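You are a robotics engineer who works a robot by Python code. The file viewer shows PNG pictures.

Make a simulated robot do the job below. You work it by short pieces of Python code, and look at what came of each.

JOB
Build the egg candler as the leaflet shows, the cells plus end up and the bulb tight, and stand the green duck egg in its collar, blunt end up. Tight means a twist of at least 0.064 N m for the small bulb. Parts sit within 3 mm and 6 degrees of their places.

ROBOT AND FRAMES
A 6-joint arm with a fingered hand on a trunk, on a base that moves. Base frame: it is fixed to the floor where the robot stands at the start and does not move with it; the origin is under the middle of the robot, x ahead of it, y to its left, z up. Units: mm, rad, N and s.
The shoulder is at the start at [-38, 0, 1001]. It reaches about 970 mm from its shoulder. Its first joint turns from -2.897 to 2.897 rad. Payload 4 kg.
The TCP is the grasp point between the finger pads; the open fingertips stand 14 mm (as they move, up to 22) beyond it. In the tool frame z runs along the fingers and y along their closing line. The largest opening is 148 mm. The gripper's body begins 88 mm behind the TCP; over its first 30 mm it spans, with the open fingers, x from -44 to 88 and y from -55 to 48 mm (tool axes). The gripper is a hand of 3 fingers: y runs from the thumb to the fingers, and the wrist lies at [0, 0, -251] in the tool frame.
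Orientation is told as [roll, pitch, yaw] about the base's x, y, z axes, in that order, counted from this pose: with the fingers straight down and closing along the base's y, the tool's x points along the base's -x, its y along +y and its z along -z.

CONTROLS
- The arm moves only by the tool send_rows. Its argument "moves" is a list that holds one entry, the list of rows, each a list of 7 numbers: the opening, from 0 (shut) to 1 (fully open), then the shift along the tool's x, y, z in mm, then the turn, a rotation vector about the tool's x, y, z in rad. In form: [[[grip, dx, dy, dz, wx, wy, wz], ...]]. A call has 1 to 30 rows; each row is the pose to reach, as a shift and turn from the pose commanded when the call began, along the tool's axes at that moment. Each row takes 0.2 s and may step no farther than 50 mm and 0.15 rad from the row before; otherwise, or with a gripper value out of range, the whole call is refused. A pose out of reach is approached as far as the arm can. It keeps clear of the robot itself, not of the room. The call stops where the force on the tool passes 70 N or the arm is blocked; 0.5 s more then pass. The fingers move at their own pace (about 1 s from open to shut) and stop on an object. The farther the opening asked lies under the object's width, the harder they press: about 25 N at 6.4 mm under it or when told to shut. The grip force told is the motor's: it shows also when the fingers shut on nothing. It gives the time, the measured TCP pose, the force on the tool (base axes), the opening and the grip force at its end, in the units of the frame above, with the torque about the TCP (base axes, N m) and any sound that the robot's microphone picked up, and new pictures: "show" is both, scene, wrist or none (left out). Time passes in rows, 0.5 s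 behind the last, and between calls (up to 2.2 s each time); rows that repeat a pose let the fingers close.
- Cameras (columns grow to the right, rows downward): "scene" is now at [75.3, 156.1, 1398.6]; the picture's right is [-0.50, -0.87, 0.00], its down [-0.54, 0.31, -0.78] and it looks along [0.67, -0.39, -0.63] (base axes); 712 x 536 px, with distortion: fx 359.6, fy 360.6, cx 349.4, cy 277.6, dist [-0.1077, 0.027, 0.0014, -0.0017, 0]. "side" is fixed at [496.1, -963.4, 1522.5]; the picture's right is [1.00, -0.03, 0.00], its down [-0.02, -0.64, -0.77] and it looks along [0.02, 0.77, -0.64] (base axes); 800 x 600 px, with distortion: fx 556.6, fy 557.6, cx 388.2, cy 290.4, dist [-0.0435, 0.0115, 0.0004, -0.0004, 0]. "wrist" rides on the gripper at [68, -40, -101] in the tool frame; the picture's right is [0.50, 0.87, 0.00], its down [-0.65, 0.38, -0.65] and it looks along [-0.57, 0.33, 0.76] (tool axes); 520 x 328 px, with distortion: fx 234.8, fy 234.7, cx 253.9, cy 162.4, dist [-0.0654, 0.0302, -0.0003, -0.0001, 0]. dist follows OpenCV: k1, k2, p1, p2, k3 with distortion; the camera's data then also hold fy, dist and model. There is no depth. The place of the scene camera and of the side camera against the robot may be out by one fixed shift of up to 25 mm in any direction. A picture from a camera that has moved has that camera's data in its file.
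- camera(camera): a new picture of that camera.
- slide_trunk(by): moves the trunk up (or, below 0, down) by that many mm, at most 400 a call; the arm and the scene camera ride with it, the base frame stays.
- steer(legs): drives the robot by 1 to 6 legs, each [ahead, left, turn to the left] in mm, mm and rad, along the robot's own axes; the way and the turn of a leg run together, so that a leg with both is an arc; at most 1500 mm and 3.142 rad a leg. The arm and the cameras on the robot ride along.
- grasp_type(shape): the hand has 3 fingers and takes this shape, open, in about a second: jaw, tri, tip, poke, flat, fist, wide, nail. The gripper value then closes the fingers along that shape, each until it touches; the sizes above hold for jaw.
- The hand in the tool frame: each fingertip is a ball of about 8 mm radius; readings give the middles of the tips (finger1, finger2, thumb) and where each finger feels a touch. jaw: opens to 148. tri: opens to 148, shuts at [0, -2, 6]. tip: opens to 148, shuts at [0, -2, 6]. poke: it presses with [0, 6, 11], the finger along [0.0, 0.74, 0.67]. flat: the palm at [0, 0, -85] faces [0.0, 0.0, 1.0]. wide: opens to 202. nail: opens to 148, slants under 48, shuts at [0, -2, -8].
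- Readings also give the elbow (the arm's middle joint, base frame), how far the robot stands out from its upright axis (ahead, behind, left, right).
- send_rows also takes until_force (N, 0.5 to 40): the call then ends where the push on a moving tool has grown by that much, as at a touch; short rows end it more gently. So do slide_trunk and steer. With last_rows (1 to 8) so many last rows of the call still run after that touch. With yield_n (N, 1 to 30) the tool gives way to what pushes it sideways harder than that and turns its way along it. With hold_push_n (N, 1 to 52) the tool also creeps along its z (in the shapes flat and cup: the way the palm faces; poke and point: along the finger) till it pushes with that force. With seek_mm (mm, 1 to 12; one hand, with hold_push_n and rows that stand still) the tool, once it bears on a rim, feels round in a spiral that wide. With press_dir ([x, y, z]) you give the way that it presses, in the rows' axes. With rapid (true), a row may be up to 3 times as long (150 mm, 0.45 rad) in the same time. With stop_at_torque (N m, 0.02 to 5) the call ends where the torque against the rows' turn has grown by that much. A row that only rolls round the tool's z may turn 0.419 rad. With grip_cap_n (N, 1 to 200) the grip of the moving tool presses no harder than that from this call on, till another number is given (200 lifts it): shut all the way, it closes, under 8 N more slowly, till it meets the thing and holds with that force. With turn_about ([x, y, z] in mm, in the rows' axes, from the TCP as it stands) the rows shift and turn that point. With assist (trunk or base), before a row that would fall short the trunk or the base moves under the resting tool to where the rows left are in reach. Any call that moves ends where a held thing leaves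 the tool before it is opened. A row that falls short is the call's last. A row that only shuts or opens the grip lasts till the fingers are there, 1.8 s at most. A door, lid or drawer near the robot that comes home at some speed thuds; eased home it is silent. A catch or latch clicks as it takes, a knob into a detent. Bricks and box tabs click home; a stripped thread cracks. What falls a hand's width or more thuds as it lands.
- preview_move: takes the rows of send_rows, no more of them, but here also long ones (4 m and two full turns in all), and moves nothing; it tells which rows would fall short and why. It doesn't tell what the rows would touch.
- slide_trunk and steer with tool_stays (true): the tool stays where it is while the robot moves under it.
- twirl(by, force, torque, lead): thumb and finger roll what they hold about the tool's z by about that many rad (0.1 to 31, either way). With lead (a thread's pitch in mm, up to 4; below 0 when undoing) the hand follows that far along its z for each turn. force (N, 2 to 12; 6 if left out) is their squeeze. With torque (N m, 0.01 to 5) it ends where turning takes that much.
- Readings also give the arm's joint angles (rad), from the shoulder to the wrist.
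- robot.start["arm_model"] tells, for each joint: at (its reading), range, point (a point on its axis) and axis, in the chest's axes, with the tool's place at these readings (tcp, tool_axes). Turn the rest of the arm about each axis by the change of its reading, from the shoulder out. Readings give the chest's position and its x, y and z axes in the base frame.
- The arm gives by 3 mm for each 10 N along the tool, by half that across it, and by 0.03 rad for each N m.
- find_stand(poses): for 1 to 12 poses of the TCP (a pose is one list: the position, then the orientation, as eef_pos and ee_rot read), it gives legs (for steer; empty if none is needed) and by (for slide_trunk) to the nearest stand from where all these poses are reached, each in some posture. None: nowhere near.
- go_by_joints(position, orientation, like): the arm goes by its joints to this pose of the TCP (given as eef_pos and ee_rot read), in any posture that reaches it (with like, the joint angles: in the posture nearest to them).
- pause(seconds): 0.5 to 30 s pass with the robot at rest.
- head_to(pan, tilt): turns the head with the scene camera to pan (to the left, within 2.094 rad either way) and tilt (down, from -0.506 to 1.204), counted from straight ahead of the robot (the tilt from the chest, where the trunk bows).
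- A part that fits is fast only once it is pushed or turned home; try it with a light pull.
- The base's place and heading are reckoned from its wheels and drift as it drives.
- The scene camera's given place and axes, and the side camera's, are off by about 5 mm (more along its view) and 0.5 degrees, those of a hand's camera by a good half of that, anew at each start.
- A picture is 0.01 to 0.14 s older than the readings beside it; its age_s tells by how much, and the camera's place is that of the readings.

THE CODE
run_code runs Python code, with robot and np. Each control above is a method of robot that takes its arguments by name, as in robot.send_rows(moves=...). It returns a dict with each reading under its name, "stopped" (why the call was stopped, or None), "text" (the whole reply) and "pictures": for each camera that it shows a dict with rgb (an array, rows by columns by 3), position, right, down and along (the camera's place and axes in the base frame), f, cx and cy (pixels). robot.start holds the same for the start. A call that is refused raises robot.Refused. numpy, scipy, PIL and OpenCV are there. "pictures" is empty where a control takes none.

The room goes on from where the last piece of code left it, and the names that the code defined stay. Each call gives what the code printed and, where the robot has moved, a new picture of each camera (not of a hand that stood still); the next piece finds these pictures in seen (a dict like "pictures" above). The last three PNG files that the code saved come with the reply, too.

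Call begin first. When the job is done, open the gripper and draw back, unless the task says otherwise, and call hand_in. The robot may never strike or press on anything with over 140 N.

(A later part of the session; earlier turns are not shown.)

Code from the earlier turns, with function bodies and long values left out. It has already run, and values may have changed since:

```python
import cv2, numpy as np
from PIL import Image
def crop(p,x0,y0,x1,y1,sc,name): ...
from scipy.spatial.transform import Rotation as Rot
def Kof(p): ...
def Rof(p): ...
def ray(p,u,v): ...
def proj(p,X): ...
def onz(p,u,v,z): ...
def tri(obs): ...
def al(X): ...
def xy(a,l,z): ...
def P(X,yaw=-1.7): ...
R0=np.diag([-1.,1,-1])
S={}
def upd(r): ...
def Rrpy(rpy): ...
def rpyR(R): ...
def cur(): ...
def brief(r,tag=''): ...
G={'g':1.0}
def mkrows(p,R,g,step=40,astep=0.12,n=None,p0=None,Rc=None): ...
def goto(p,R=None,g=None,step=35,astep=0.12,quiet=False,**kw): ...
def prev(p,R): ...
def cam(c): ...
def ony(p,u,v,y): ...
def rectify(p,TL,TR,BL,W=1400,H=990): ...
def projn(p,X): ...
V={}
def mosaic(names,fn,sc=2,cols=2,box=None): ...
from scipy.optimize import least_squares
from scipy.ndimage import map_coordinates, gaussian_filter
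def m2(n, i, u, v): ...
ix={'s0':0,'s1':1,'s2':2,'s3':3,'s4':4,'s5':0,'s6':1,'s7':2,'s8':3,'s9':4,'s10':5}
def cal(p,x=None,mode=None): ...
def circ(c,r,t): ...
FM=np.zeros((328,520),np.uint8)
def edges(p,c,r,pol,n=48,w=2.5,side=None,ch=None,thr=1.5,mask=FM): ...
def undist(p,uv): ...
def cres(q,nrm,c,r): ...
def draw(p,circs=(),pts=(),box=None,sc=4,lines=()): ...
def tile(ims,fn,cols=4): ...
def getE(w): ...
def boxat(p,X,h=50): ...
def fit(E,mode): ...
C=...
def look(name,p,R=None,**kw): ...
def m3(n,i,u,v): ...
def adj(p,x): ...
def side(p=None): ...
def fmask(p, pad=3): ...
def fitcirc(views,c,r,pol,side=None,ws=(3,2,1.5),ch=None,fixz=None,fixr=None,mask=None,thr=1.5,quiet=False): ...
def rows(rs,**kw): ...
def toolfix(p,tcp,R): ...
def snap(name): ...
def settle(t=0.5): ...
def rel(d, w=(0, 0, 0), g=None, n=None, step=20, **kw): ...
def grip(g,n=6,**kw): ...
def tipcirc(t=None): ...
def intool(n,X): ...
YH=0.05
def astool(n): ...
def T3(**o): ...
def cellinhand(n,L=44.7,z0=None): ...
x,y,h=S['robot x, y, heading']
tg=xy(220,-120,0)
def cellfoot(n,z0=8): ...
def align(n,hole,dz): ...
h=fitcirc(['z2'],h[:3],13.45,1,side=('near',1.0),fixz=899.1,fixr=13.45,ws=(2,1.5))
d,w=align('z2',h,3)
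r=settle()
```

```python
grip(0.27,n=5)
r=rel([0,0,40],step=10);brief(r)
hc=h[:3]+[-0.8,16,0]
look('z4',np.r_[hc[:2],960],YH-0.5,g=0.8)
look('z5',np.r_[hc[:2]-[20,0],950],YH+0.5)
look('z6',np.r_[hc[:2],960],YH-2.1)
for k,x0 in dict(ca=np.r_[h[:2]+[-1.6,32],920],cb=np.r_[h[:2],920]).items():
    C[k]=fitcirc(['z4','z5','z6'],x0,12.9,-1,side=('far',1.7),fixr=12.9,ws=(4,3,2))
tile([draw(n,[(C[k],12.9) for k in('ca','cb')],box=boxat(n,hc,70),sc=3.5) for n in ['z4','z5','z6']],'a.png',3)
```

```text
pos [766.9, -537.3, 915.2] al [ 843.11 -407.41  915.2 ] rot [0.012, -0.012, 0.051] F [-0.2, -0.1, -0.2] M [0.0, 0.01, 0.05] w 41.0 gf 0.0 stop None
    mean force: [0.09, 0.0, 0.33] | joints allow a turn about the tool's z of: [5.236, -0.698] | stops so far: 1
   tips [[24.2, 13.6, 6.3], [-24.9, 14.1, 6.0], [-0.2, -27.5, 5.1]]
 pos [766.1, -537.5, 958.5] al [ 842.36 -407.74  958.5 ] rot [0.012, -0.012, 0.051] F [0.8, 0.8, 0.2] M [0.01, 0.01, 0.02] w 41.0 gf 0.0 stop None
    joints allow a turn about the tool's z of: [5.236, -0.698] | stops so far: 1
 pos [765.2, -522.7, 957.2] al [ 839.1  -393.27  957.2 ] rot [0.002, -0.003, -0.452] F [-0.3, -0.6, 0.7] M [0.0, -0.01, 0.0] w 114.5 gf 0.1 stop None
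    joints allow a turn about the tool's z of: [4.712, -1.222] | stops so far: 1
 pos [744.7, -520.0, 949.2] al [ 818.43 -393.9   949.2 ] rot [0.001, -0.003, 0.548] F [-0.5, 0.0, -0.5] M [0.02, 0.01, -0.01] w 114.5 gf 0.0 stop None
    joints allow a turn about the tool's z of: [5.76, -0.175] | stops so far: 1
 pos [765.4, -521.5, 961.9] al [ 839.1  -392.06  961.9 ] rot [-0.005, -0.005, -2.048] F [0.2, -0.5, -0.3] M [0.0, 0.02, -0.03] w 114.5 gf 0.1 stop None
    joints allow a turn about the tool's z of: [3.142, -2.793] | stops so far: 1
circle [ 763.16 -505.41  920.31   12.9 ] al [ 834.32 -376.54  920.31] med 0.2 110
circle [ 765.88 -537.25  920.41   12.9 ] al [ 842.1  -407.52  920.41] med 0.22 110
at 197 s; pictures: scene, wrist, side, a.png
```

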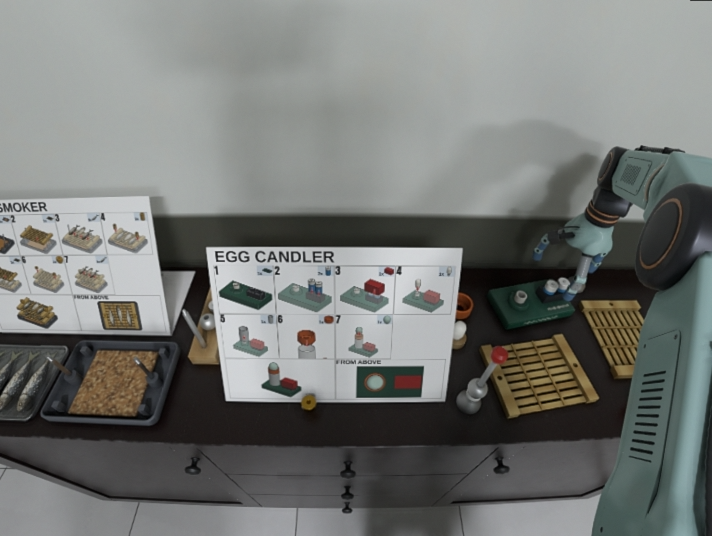

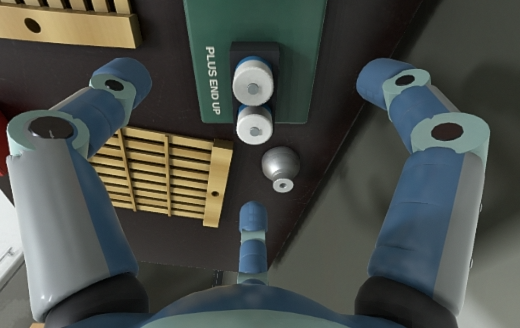

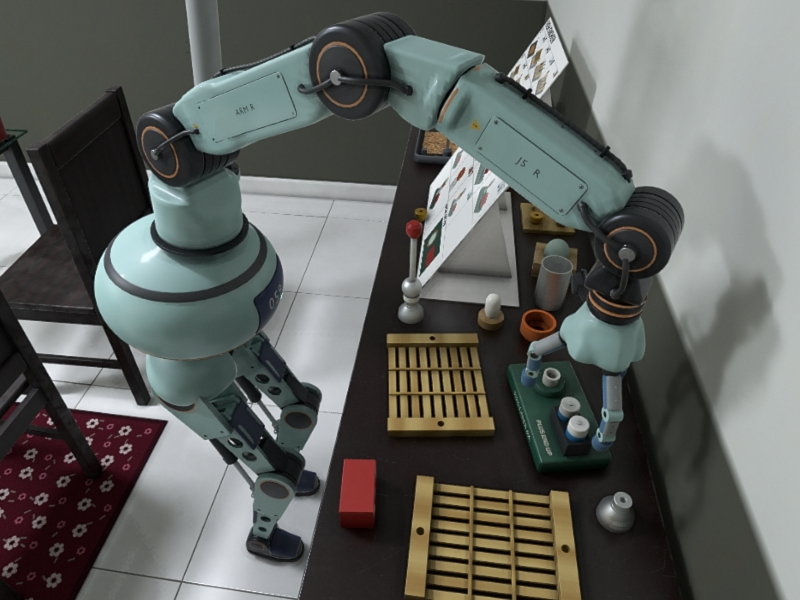

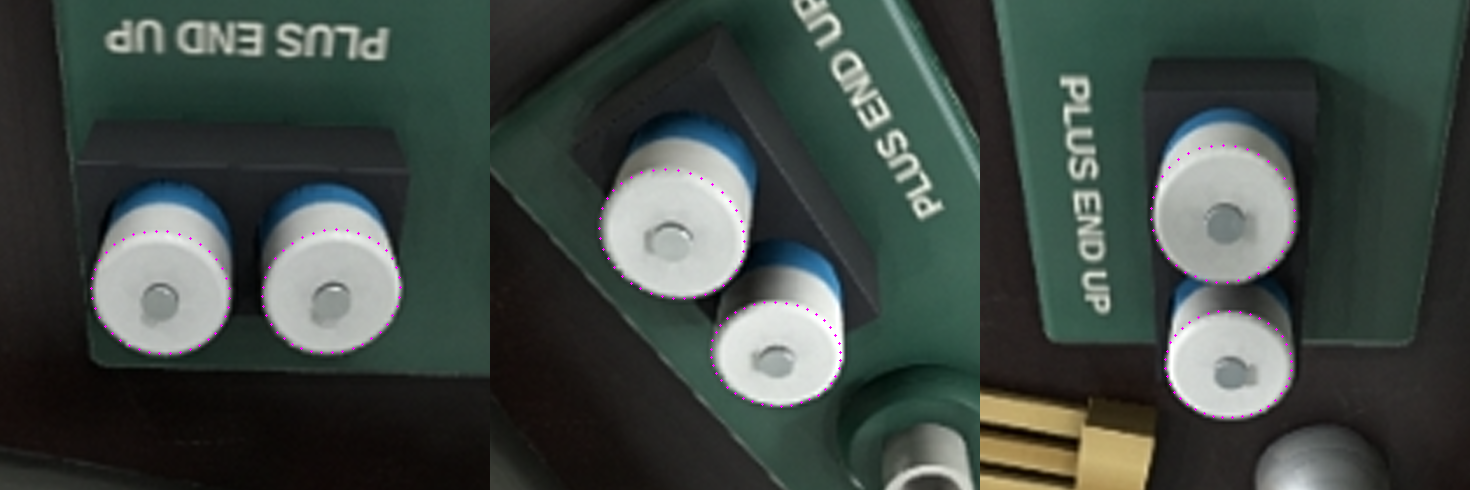

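```python
cv0=onz(side(),358.5,484,888);print(cv0,al(cv0))
goto(np.r_[hc[:2],1010],-2.05,g=1.0)
goto(np.r_[cv0[:2],1010],-2.05)
look('c0',np.r_[cv0[:2],945],-2.6)
look('c1',np.r_[cv0[:2],945],-1.4)
look('c2',np.r_[cv0[:2],945],-0.2)
look('c3',np.r_[cv0[:2],945],-3.9)
mosaic(['c0','c1','c2','c3'],'a.png',sc=1.5)
```

```text
[ 469.51 -598.53  888.  ] [ 559.39 -515.52  888.  ]
 pos [763.7, -519.6, 1009.1] al [ 837.12 -390.46 1009.1 ] rot [0.003, -0.002, -2.046] F [1.2, 0.2, 0.4] M [0.03, 0.0, 0.02] w 147.3 gf 0.1 stop None
    joints allow a turn about the tool's z of: [3.142, -2.793] | stops so far: 1
 pos [468.3, -598.4, 1011.4] al [ 558.17 -515.59 1011.4 ] rot [0.003, 0.003, -2.054] F [-0.7, 1.2, 0.2] M [-0.04, -0.05, 0.01] w 147.4 gf 0.1 stop None
    joints allow a turn about the tool's z of: [3.665, -2.269] | stops so far: 1
 pos [472.1, -597.3, 945.0] al [ 561.74 -513.9   945.  ] rot [-0.006, -0.001, -2.597] F [-0.2, 0.3, -0.9] M [0.0, -0.02, 0.01] w 147.4 gf 0.0 stop None
    joints allow a turn about the tool's z of: [3.142, -2.793] | stops so far: 1
 pos [468.7, -600.1, 944.4] al [ 558.84 -517.2   944.4 ] rot [-0.001, 0.001, -1.407] F [0.6, -0.5, -0.1] M [-0.01, 0.01, 0.01] w 147.4 gf 0.0 stop None
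    joints allow a turn about the tool's z of: [4.189, -1.571] | stops so far: 1
 pos [468.1, -598.9, 944.6] al [ 558.05 -516.12  944.6 ] rot [0.0, 0.005, -0.196] F [-0.8, -0.7, 0.2] M [0.0, -0.02, 0.02] w 147.4 gf 0.0 stop None
    joints allow a turn about the tool's z of: [5.411, -0.349] | stops so far: 1
 pos [470.4, -596.7, 944.8] al [ 559.97 -513.58  944.8 ] rot [-0.003, 0.015, 0.32] F [0.0, 0.8, 0.1] M [0.0, -0.02, -0.01] w 147.4 gf 0.1 stop None
    out of reach, approached as far as the arm can: row 5 (row 5: joint 6 at its end (1 is at the shoulder); short by 2.0 mm and 0.07 rad) | joints allow a turn about the tool's z of: [5.934, 0.0] | stops so far: 1
at 210 s; pictures: scene, wrist, side, a.png
```

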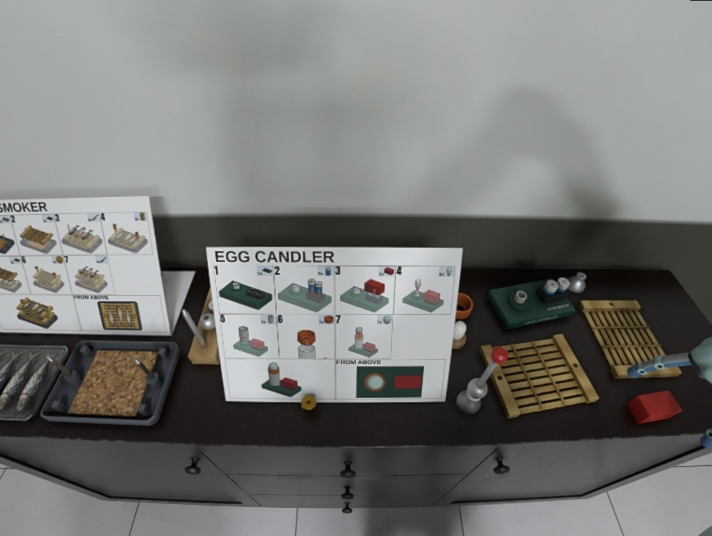

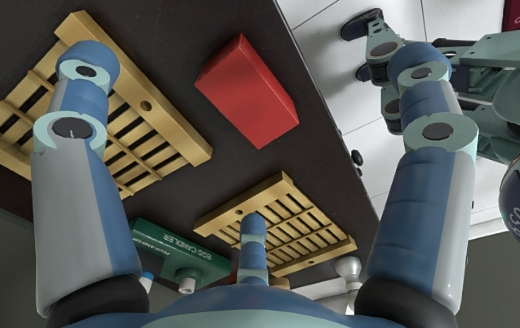

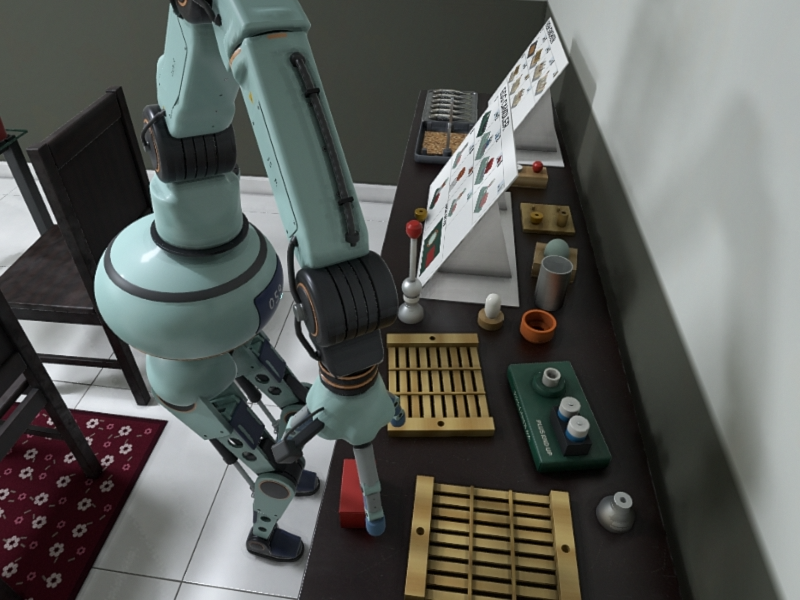

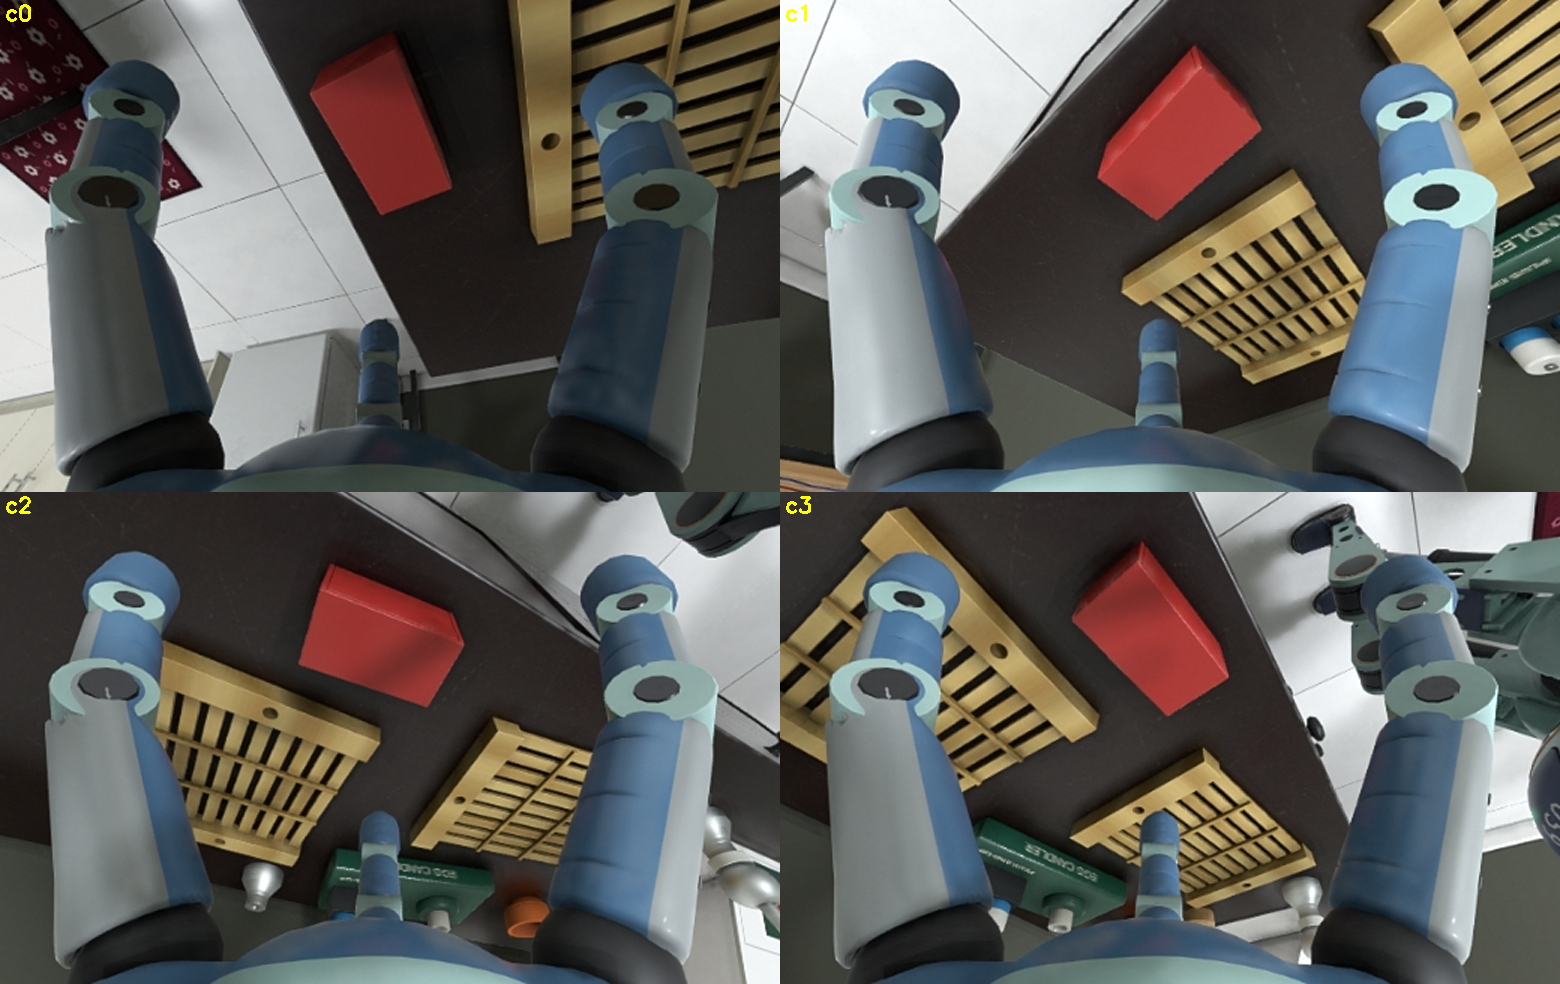

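```python
def boxcorn(b):
    x,y,yaw,W,L,zt,zb=b[:7];Rz=Rot.from_euler('z',yaw).as_matrix()
    c=np.array([[sx*W/2,sy*L/2,z] for z in(zt,zb) for sx,sy in((-1,-1),(1,-1),(1,1),(-1,1))]);c=c@Rz.T+[x,y,0]
    if len(b)>7:
        o=np.array([x,y,zt]);c=(c-o)@Rot.from_rotvec([b[7],b[8],0]).as_matrix().T+o
    return c
BE=[(0,1),(1,2),(2,3),(3,0),(4,5),(5,6),(6,7),(7,4),(0,4),(1,5),(2,6),(3,7)]
BF={(0,1):(0,2),(1,2):(0,3),(2,3):(0,4),(3,0):(0,5),(4,5):(1,2),(5,6):(1,3),(6,7):(1,4),(7,4):(1,5),(0,4):(2,5),(1,5):(2,3),(2,6):(3,4),(3,7):(4,5)}
FC=[(0,1,2,3),(4,5,6,7),(0,1,5,4),(1,2,6,5),(2,3,7,6),(3,0,4,7)]
def siledges(q,b):
    c=boxcorn(b);m=c.mean(0);vis=[((c[list(f)].mean(0)-m)@(q['position']-c[list(f)].mean(0)))>0 for f in FC]
    return [e for e in BE if vis[BF[e][0]]!=vis[BF[e][1]]],[e for e in BE if vis[BF[e][0]] and vis[BF[e][1]]]
def lineedges(q,A,B,ctr,im,pol,w,mask,thr,sp=2.5):
    a,b_=projn(q,A),projn(q,B);n=int(np.linalg.norm(a-b_)/sp)
    if n<3: return np.zeros((0,2))
    t=np.linspace(.1,.9,n)[:,None];P_=projn(q,A+t*(B-A));tg=(b_-a)/np.linalg.norm(b_-a);nn=np.array([tg[1],-tg[0]]);nn*=np.sign(nn@((a+b_)/2-projn(q,ctr)))
    s=np.arange(-w,w+.01,.125);out=[];H,Wd=im.shape
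    for ai in P_:
        if not(3<ai[0]<Wd-4 and 3<ai[1]<H-4) or (mask is not None and mask[int(ai[1]),int(ai[0])]): continue
        pts=ai+s[:,None]*nn;v=map_coordinates(im,[pts[:,1],pts[:,0]],order=3,mode='nearest',prefilter=False);g=np.gradient(v,s);g=g*pol if pol else abs(g);j=g.argmax()
        if 0<j<len(s)-1 and g[j]>thr: out.append(pts[j])
    return np.array(out).reshape(-1,2)
def lres(q,nr,A,B):
    d=np.c_[nr,np.ones(len(nr))]@Rof(q);d/=np.linalg.norm(d,axis=1)[:,None];n=np.cross(A-q['position'],B-q['position']);n/=np.linalg.norm(n)
    return d@n*np.linalg.norm((A+B)/2-q['position'])
def fitbox(views,b0,ch,pol,ws=(4,3,2),fix=(),masks=None,thr=2,quiet=False,only=None,prior=None):
    b=np.array(b0,float);b0=b.copy()
    for w in ws:
        E=[]
        for i,n in enumerate(views):
            q=cal(n) if(isinstance(n,str) or 'tcp' in n) else n;im=gaussian_filter(q['rgb'].astype(float)@np.array(ch,float),.6);c=boxcorn(b)
            for e in siledges(q,b)[0]:
                if only and e not in only: continue
                pts=lineedges(q,c[e[0]],c[e[1]],c.mean(0),im,pol,w,masks[i] if masks else None,thr)
                if len(pts): E.append((q,e,undist(q,pts)))
        def f(x):
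            c=boxcorn(x);return np.concatenate([lres(q,nr,c[e[0]],c[e[1]]) for q,e,nr in E]+[[(x[i]-b0[i])*(3000 if i in(2,7,8) else 30) for i in fix]]+([(x-b0)/prior] if prior is not None else []))
        s=least_squares(f,b,loss='soft_l1',f_scale=.3,x_scale=[1,1,.02,1,1,1,1,.02,.02][:len(b)]);b=s.x
    if not quiet: print('box',b,'yaw %.4f'%b[2],'med',np.median(abs(s.fun)).round(2),len(s.fun))
    return b
def boxlines(b,allE=False,p=None):
    c=boxcorn(b);es=BE if p is None else sum(siledges(cal(p) if(isinstance(p,str) or 'tcp' in p) else p,b),[])
    return [(c[i],c[j]) for i,j in es]
ix.update(c0=0,c1=1,c2=2,c3=3)
A=T3(c0=(452,188),c1=(1157,220),c2=(299,664),c3=(1073,619));B=T3(c1=(1262,128),c2=(429,708),c3=(1168,716));D=T3(c0=(382,215),c1=(1098,178));E_=T3(c0=(310,94),c2=(464,644),c3=(1228,677))
cc=(A+B+D+E_)/4;yw=np.arctan2(*(B-A)[[0,1]]*[-1,1]);print(cc,yw,np.linalg.norm(B-A),np.linalg.norm(A-D))
RED=[1,-.5,-.5]
COV=fitbox(['c0','c1','c2','c3'],[cc[0],cc[1],yw,41,75,cc[2],849.5],RED,-1)
tile([draw(n,lines=boxlines(COV,p=n),box=boxat(n,[COV[0],COV[1],875],70),sc=3) for n in ['c0','c1','c2','c3']],'a.png',4)
GRN=[-.5,1,-.5]
HOLD0=fitbox(['s0','s1','s2','s3','s7','s8','s9','s10'],[762.5,-523,0.05,35,67,899.2,874],GRN,1,masks=[FM]*8,thr=1)
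BASE0=fitbox(['s0','s1','s2','s3','s4','s7','s8','s9','s10'],[760,-476,0.05,100,182,874,849.5],GRN,-1,masks=[FM]*9,thr=1,ws=(7,5,3,2))
tile([draw(n,lines=boxlines(HOLD0,p=n)+boxlines(BASE0,p=n),box=boxat(n,[760,-490,885],110),sc=2.2) for n in ['s0','s1','s2','s3','s8','s9']],'b.png',3)
```

```text
[ 493.   -633.13  888.45] [ 588.11 -545.91  888.45] [0.84 0.56 0.51 1.25]
[ 496.32 -560.71  888.98] [ 579.79 -473.89  888.98] [0.54 0.3  0.8 ]
[ 453.49 -631.21  889.12] [ 548.81 -550.35  889.12] [0.29 0.29]
[ 456.23 -559.58  888.2 ] [ 540.03 -479.21  888.2 ] [0.26 0.22 0.33]
[ 474.76 -596.16  888.69] -0.04591859262172309 72.50440526473213 39.55645611805053
box [ 474.62 -596.33   -0.05   40.67   72.43  888.26  848.89] yaw -0.0497 med 0.34 481
box [ 762.73 -523.02    0.05   33.76   65.38  898.93  873.29] yaw 0.0514 med 0.2 598
box [ 759.91 -472.98    0.05   98.31  177.5   871.7   847.5 ] yaw 0.0490 med 0.24 1718
at 210 s; pictures: a.png, b.png
```

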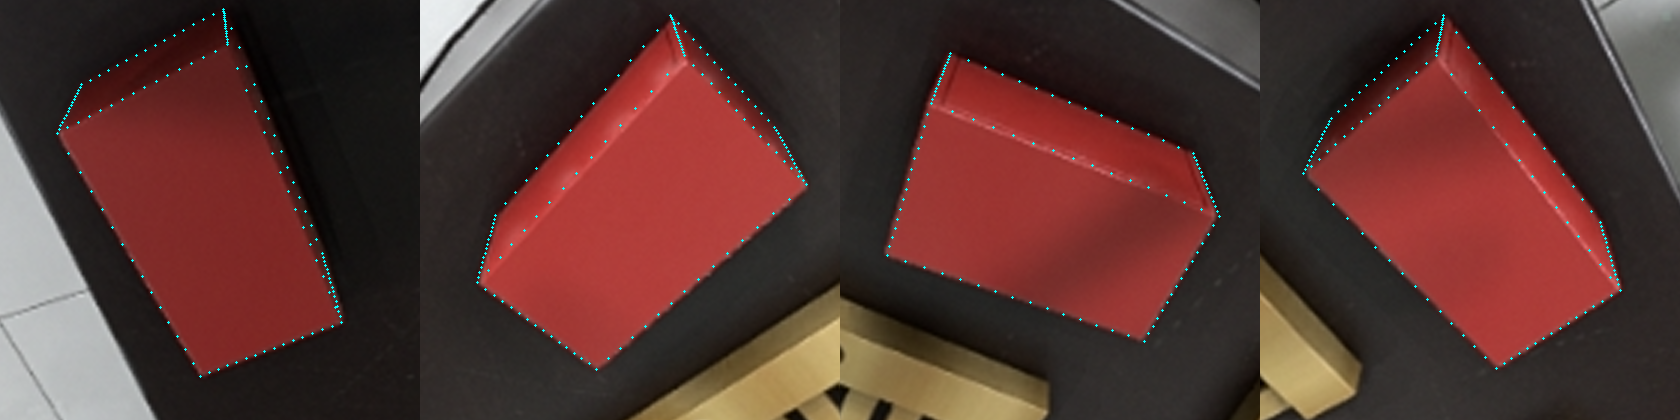

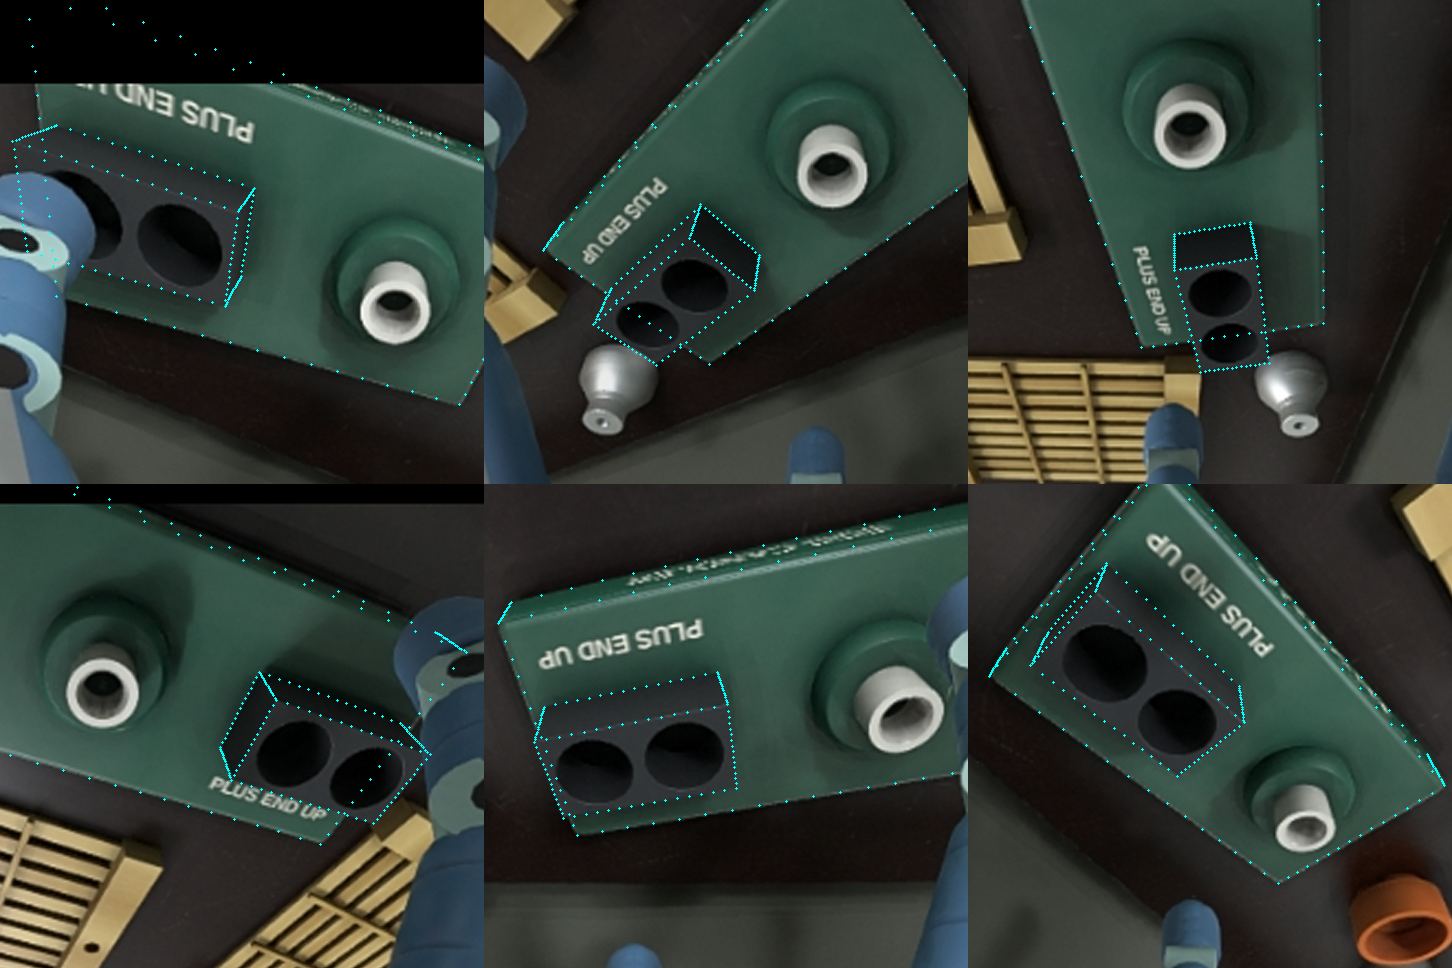

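```python
look('c4',[COV[0]-110,COV[1]+10,915],-0.55)
r=upd(robot.head_to(pan=-0.9,tilt=0.9));c=r['pictures']['scene']
tile([draw('c4',box=boxat('c4',[COV[0],COV[1],870],60),sc=5),draw('c2',box=boxat('c2',[COV[0],COV[1],870],60),sc=5),draw(c,box=boxat(c,[COV[0],COV[1]+15,875],40),sc=7.5)],'a.png',3)
```

```text
pos [364.0, -587.5, 914.9] al [ 453.47 -521.55  914.9 ] rot [0.0, 0.004, -0.552] F [-0.4, -0.5, 0.2] M [-0.04, 0.02, -0.01] w 147.4 gf 0.1 stop None
    joints allow a turn about the tool's z of: [5.411, -0.524] | stops so far: 1
at 214 s; pictures: scene, wrist, side, a.png
```

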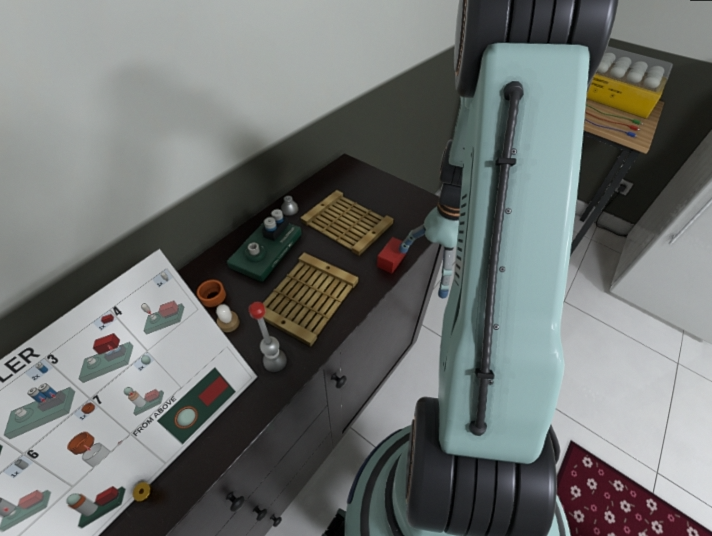

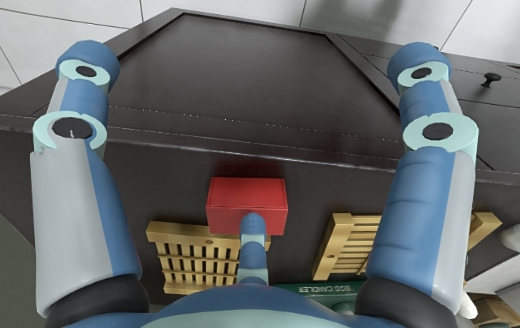

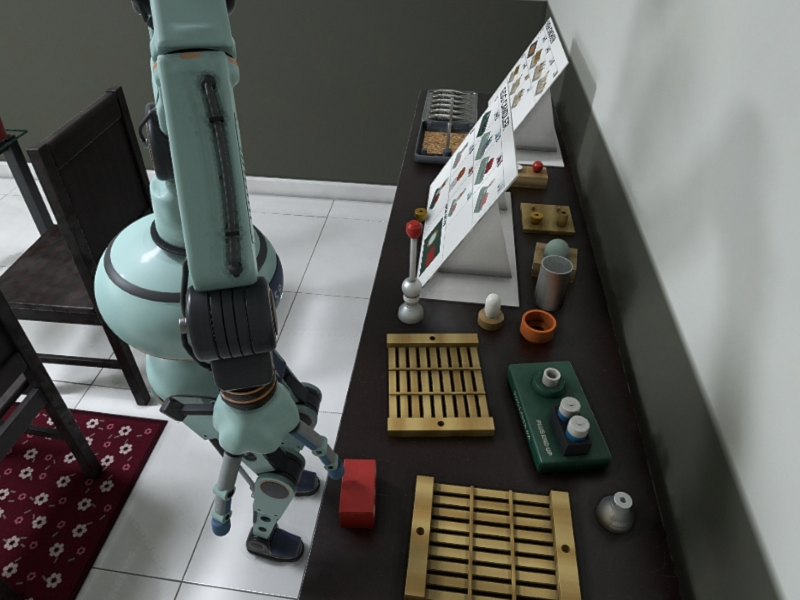

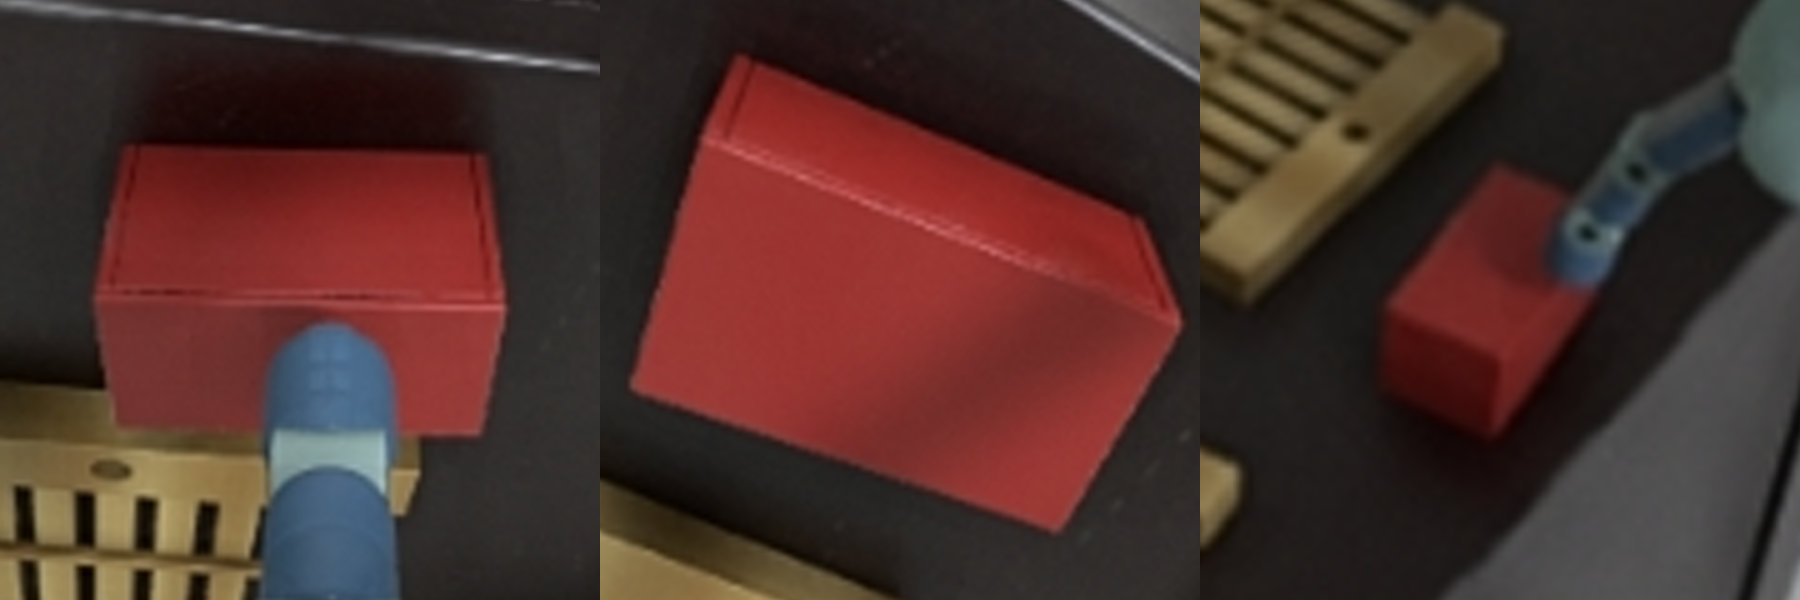

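```python
goto([COV[0]-60,COV[1],960],-0.9)
YC=COV[2]-np.pi/2
Rc_=Rrpy([0,0,YC]);pg=np.array([COV[0],COV[1],0])+Rc_@[0,9.5,0]
look('c5',np.r_[pg[:2],925],YC,g=0.58)
b=fitbox(['c5'],COV,RED,-1,fix=(3,4,5,6),masks=None)
print(intool('c5',[b[0],b[1],b[5]]),b[2]-np.pi/2-S['ee_rot'][2])
Image.fromarray(draw('c5',lines=boxlines(b,p='c5'),box=(130,20,390,220),sc=4)).save('a.png')
```

```text
pos [412.3, -596.3, 961.6] al [ 502.56 -522.49  961.6 ] rot [-0.001, -0.002, -0.904] F [-1.9, 0.5, -0.4] M [0.03, 0.01, -0.01] w 147.4 gf 0.0 stop None
    joints allow a turn about the tool's z of: [4.887, -1.047] | stops so far: 1
 pos [486.1, -595.7, 924.7] al [ 575.31 -510.07  924.7 ] rot [0.0, -0.004, -1.62] F [-0.2, 0.2, -0.1] M [0.03, -0.02, 0.0] w 86.5 gf 0.0 stop None
    joints allow a turn about the tool's z of: [4.014, -1.92] | stops so far: 1
box [ 474.66 -595.43   -0.05   40.66   72.43  888.26  848.89] yaw -0.0495 med 0.09 145
[ -0.22 -12.41  36.02] -0.0042836107096841936
at 217 s; pictures: scene, wrist, side, a.png
```

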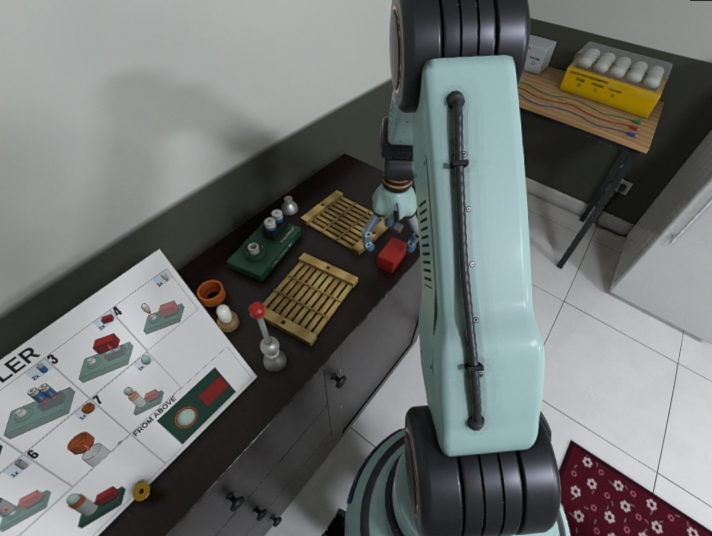

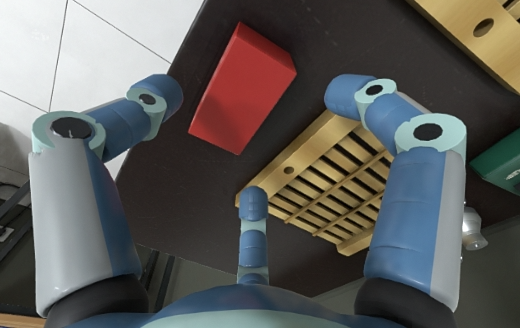

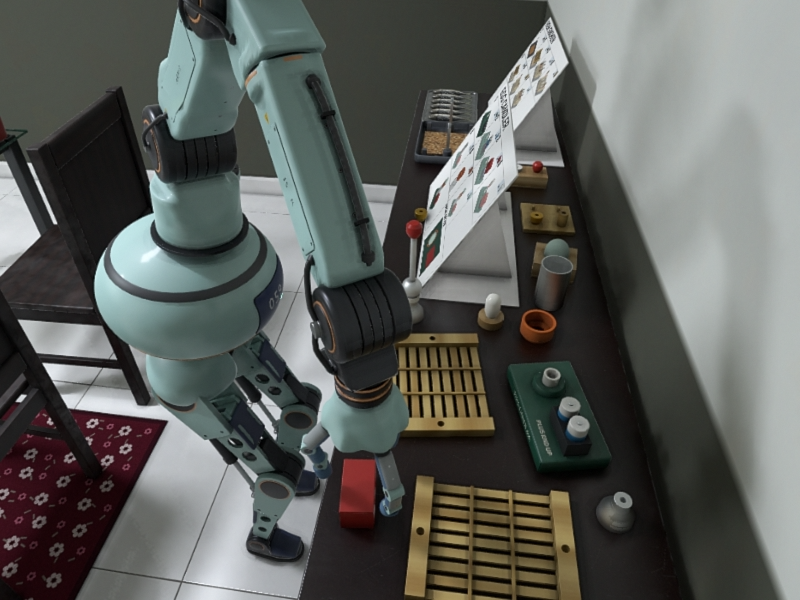

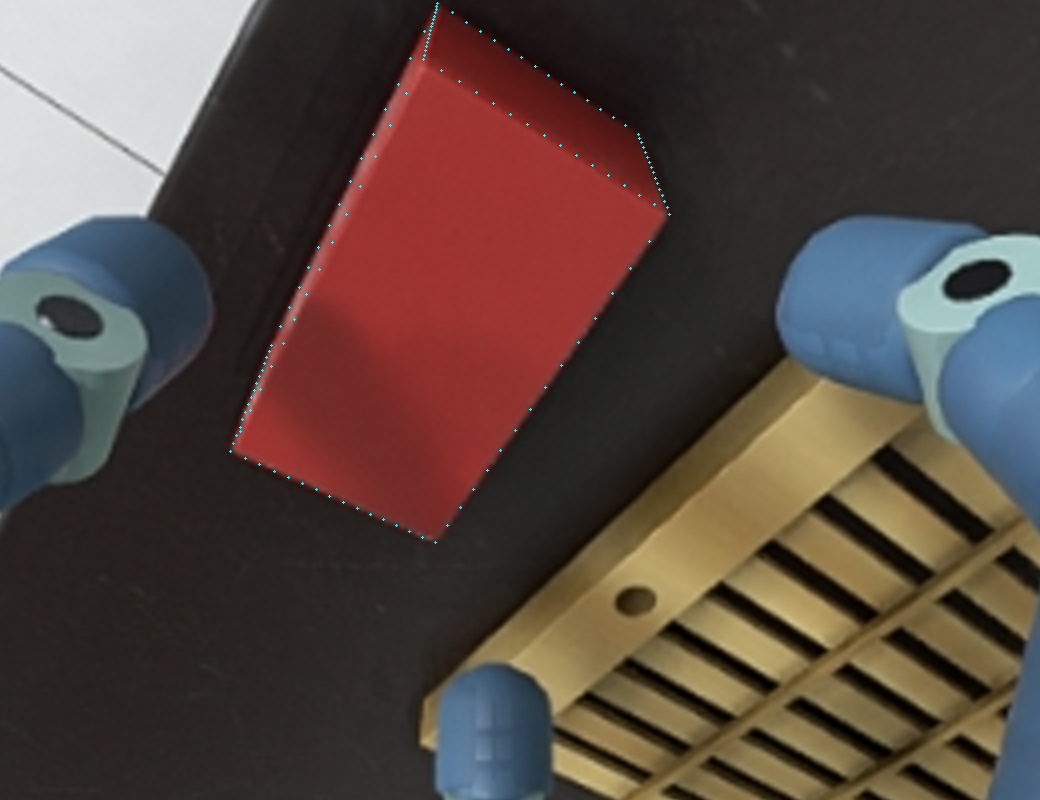

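```python
def tmove(d,n=4,w=(0,0,0),**kw): 
    d=np.array(d,float);w=np.array(w,float);return rows([[G['g'],*(d*(i+1)/n),*(w*(i+1)/n)] for i in range(n)],**kw)
r=tmove([-0.2,-2.9,15],n=2);r=tmove([0,0,28],n=4,until_force=4);brief(r);settle();snap('c6')
b=fitbox(['c6'],COV,RED,-1,fix=(3,4,5,6),masks=None);t=intool('c6',[b[0],b[1],b[5]]);print(t)
if not r['stopped'] and abs(t[1]+9.5)<1.6:
    grip(0,n=12,grip_cap_n=4);snap('c7')
    b=fitbox(['c7'],COV,RED,-1,fix=(3,4,5,6),masks=None);print(intool('c7',[b[0],b[1],b[5]]))
    tile([draw(n,lines=boxlines(b,p=n),box=(130,20,390,240),sc=3) for n in ['c6','c7']],'a.png',2)
```

```text
pos [484.1, -596.9, 881.4] al [ 573.53 -511.58  881.4 ] rot [0.001, -0.003, -1.616] F [1.1, -0.7, 0.5] M [0.03, -0.02, -0.02] w 85.5 gf 0.1 stop None
    joints allow a turn about the tool's z of: [4.014, -1.92] | stops so far: 1
box [ 474.04 -596.35   -0.05   40.66   72.42  888.24  848.89] yaw -0.0488 med 0.13 182
[ -0.12 -10.01  -6.79]
 pos [484.0, -596.8, 881.5] al [ 573.41 -511.49  881.5 ] rot [0.001, -0.003, -1.616] F [-0.4, 0.9, 0.6] M [0.0, -0.01, 0.0] w 52.5 gf 3.4 stop None
    mean force: [0.06, 0.04, 0.12] | touch: [[28.8, 12.4, 5.0], [-27.6, 13.4, 5.9], [0.2, -30.7, 6.2]] | joints allow a turn about the tool's z of: [4.014, -1.92] | stops so far: 1
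   tips [[28.0, 17.0, 5.4], [-27.9, 16.7, 5.9], [-0.2, -34.3, 5.9]]
box [ 474.59 -596.07   -0.03   40.66   72.43  888.25  848.89] yaw -0.0271 med 0.08 171
[ 0.18 -9.48 -6.84]
at 223 s; pictures: scene, wrist, side, a.png
```

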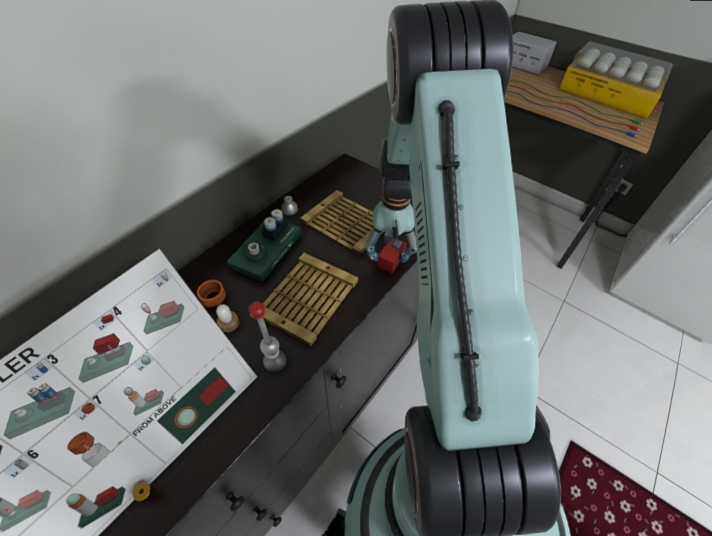

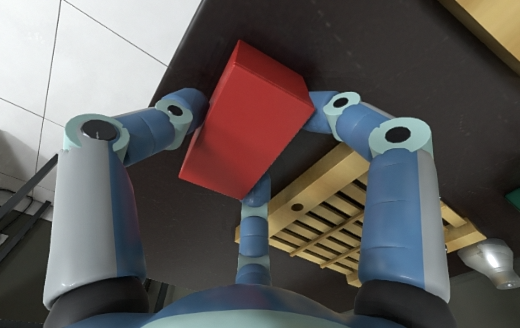

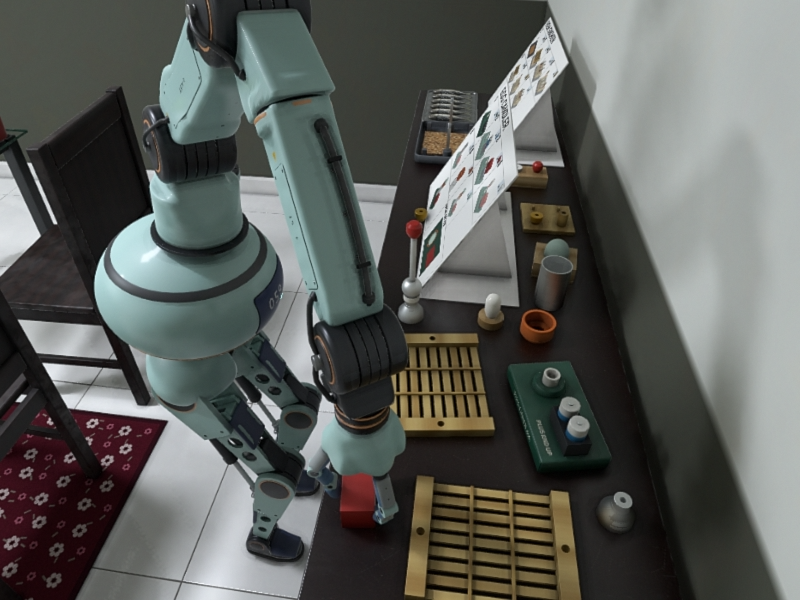

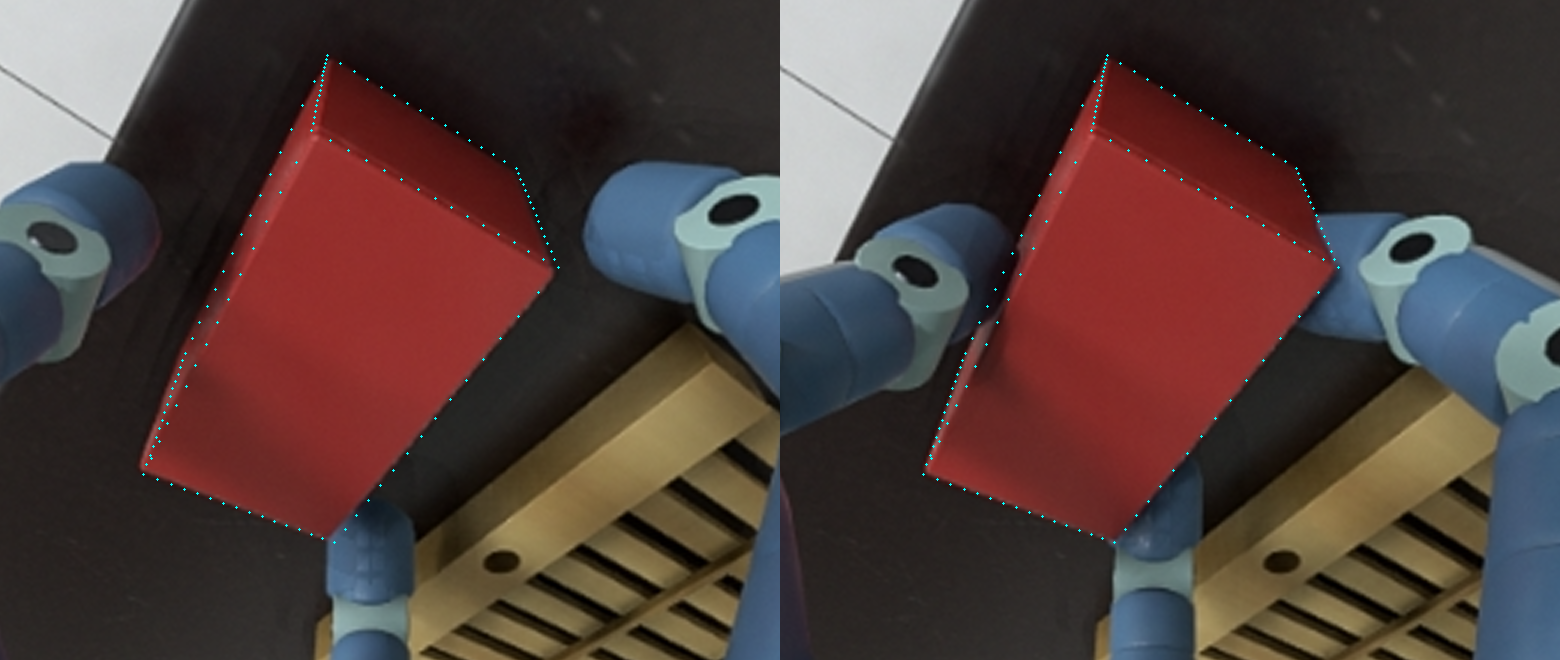

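```python
def fitpose(views,b0,ch,pol,ws=(3,2,1.5),masks=None,thr=2,only=None,quiet=False,tiltsig=.05):
    # free: x,y,yaw,z,tilts; size fixed
    b0=np.array(list(b0)+[0,0][:9-len(b0)],float);H=b0[5]-b0[6]
    mk=lambda x:np.array([x[0],x[1],x[2],b0[3],b0[4],x[3],x[3]-H,x[4],x[5]])
    x=b0[[0,1,2,5,7,8]]
    for w in ws:
        E=[];b=mk(x)
        for i,n in enumerate(views):
            q=cal(n) if(isinstance(n,str) or 'tcp' in n) else n;im=gaussian_filter(q['rgb'].astype(float)@np.array(ch,float),.6);c=boxcorn(b)
            for e in siledges(q,b)[0]:
                if only and e not in only: continue
                pts=lineedges(q,c[e[0]],c[e[1]],c.mean(0),im,pol,w,masks[i] if masks else None,thr)
                if len(pts): E.append((q,e,undist(q,pts)))
        def f(x):
            c=boxcorn(mk(x));return np.concatenate([lres(q,nr,c[e[0]],c[e[1]]) for q,e,nr in E]+[x[4:]/tiltsig*.3])
        s=least_squares(f,x,loss='soft_l1',f_scale=.15,x_scale=[1,1,.02,1,.02,.02]);x=s.x
    b=mk(x)
    if not quiet: print('pose xy',b[:2],'yaw %.4f'%b[2],'top %.2f'%b[5],'tilt deg',b[7:]*57.3,'foot',boxcorn(b)[4:].mean(0),'med',np.median(abs(s.fun)).round(2))
    return b
CB0=[0,-9.5,np.pi/2,COV[3],COV[4],6.8,6.8-39.4]
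for n in ['c6','c7']: fitpose([astool(n)],CB0,RED,-1)
grip(0,n=8,grip_cap_n=10);snap('c8');fitpose([astool('c8')],CB0,RED,-1)
r=rel([0,0,14],step=2);brief(r);r=settle(1.0);brief(r);snap('c9');CB=fitpose([astool('c9')],CB0,RED,-1)
Image.fromarray(draw(astool('c9'),lines=boxlines(CB,p=astool('c9')),box=(130,20,390,240),sc=4)).save('a.png')
```

```text
pose xy [ 0.5  -9.73] yaw 1.5644 top 5.88 tilt deg [-0.16  0.27] foot [  0.32  -9.84 -33.52] med 0.0
pose xy [ 0.15 -9.41] yaw 1.5889 top 6.42 tilt deg [0.05 0.47] foot [ -0.17  -9.38 -32.98] med 0.06
 pos [484.0, -596.8, 881.5] al [ 573.41 -511.49  881.5 ] rot [0.001, -0.003, -1.616] F [-0.1, 0.7, -0.3] M [0.0, 0.0, 0.0] w 51.7 gf 9.9 stop None
    mean force: [-0.12, 0.09, 0.08] | touch: [[26.3, 11.7, 5.7], [-26.2, 10.4, 11.1], [-0.1, -31.6, 6.3]] | joints allow a turn about the tool's z of: [4.014, -1.92] | stops so far: 1
   tips [[26.4, 15.9, 4.9], [-25.1, 14.9, 4.8], [0.4, -36.0, 5.6]]
pose xy [  0.95 -10.75] yaw 1.5610 top 6.60 tilt deg [0.15 0.91] foot [  0.32 -10.65 -32.8 ] med 0.06
 pos [483.6, -596.6, 895.5] al [ 572.98 -511.36  895.5 ] rot [0.001, -0.003, -1.616] F [0.3, 0.4, 0.0] M [0.01, -0.01, -0.02] w 51.7 gf 10.3 stop None
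    touch: [[26.4, 11.3, 5.0], [-25.8, 9.9, 9.7], [0.3, -30.9, 6.1]] | joints allow a turn about the tool's z of: [4.014, -1.92] | stops so far: 1
 pos [483.6, -596.6, 895.3] al [ 572.98 -511.36  895.3 ] rot [0.001, -0.003, -1.616] F [0.2, -0.2, -0.5] M [0.02, 0.03, 0.01] w 51.7 gf 10.0 stop None
    mean force: [0.12, 0.06, -0.16] | touch: [[26.5, 11.0, 5.6], [-26.1, 10.4, 9.7], [0.6, -30.3, 5.5]] | stops so far: 1
pose xy [  0.95 -10.81] yaw 1.5613 top 6.65 tilt deg [0.1  0.98] foot [  0.27 -10.74 -32.75] med 0.05
at 228 s; pictures: scene, wrist, side, a.png
```

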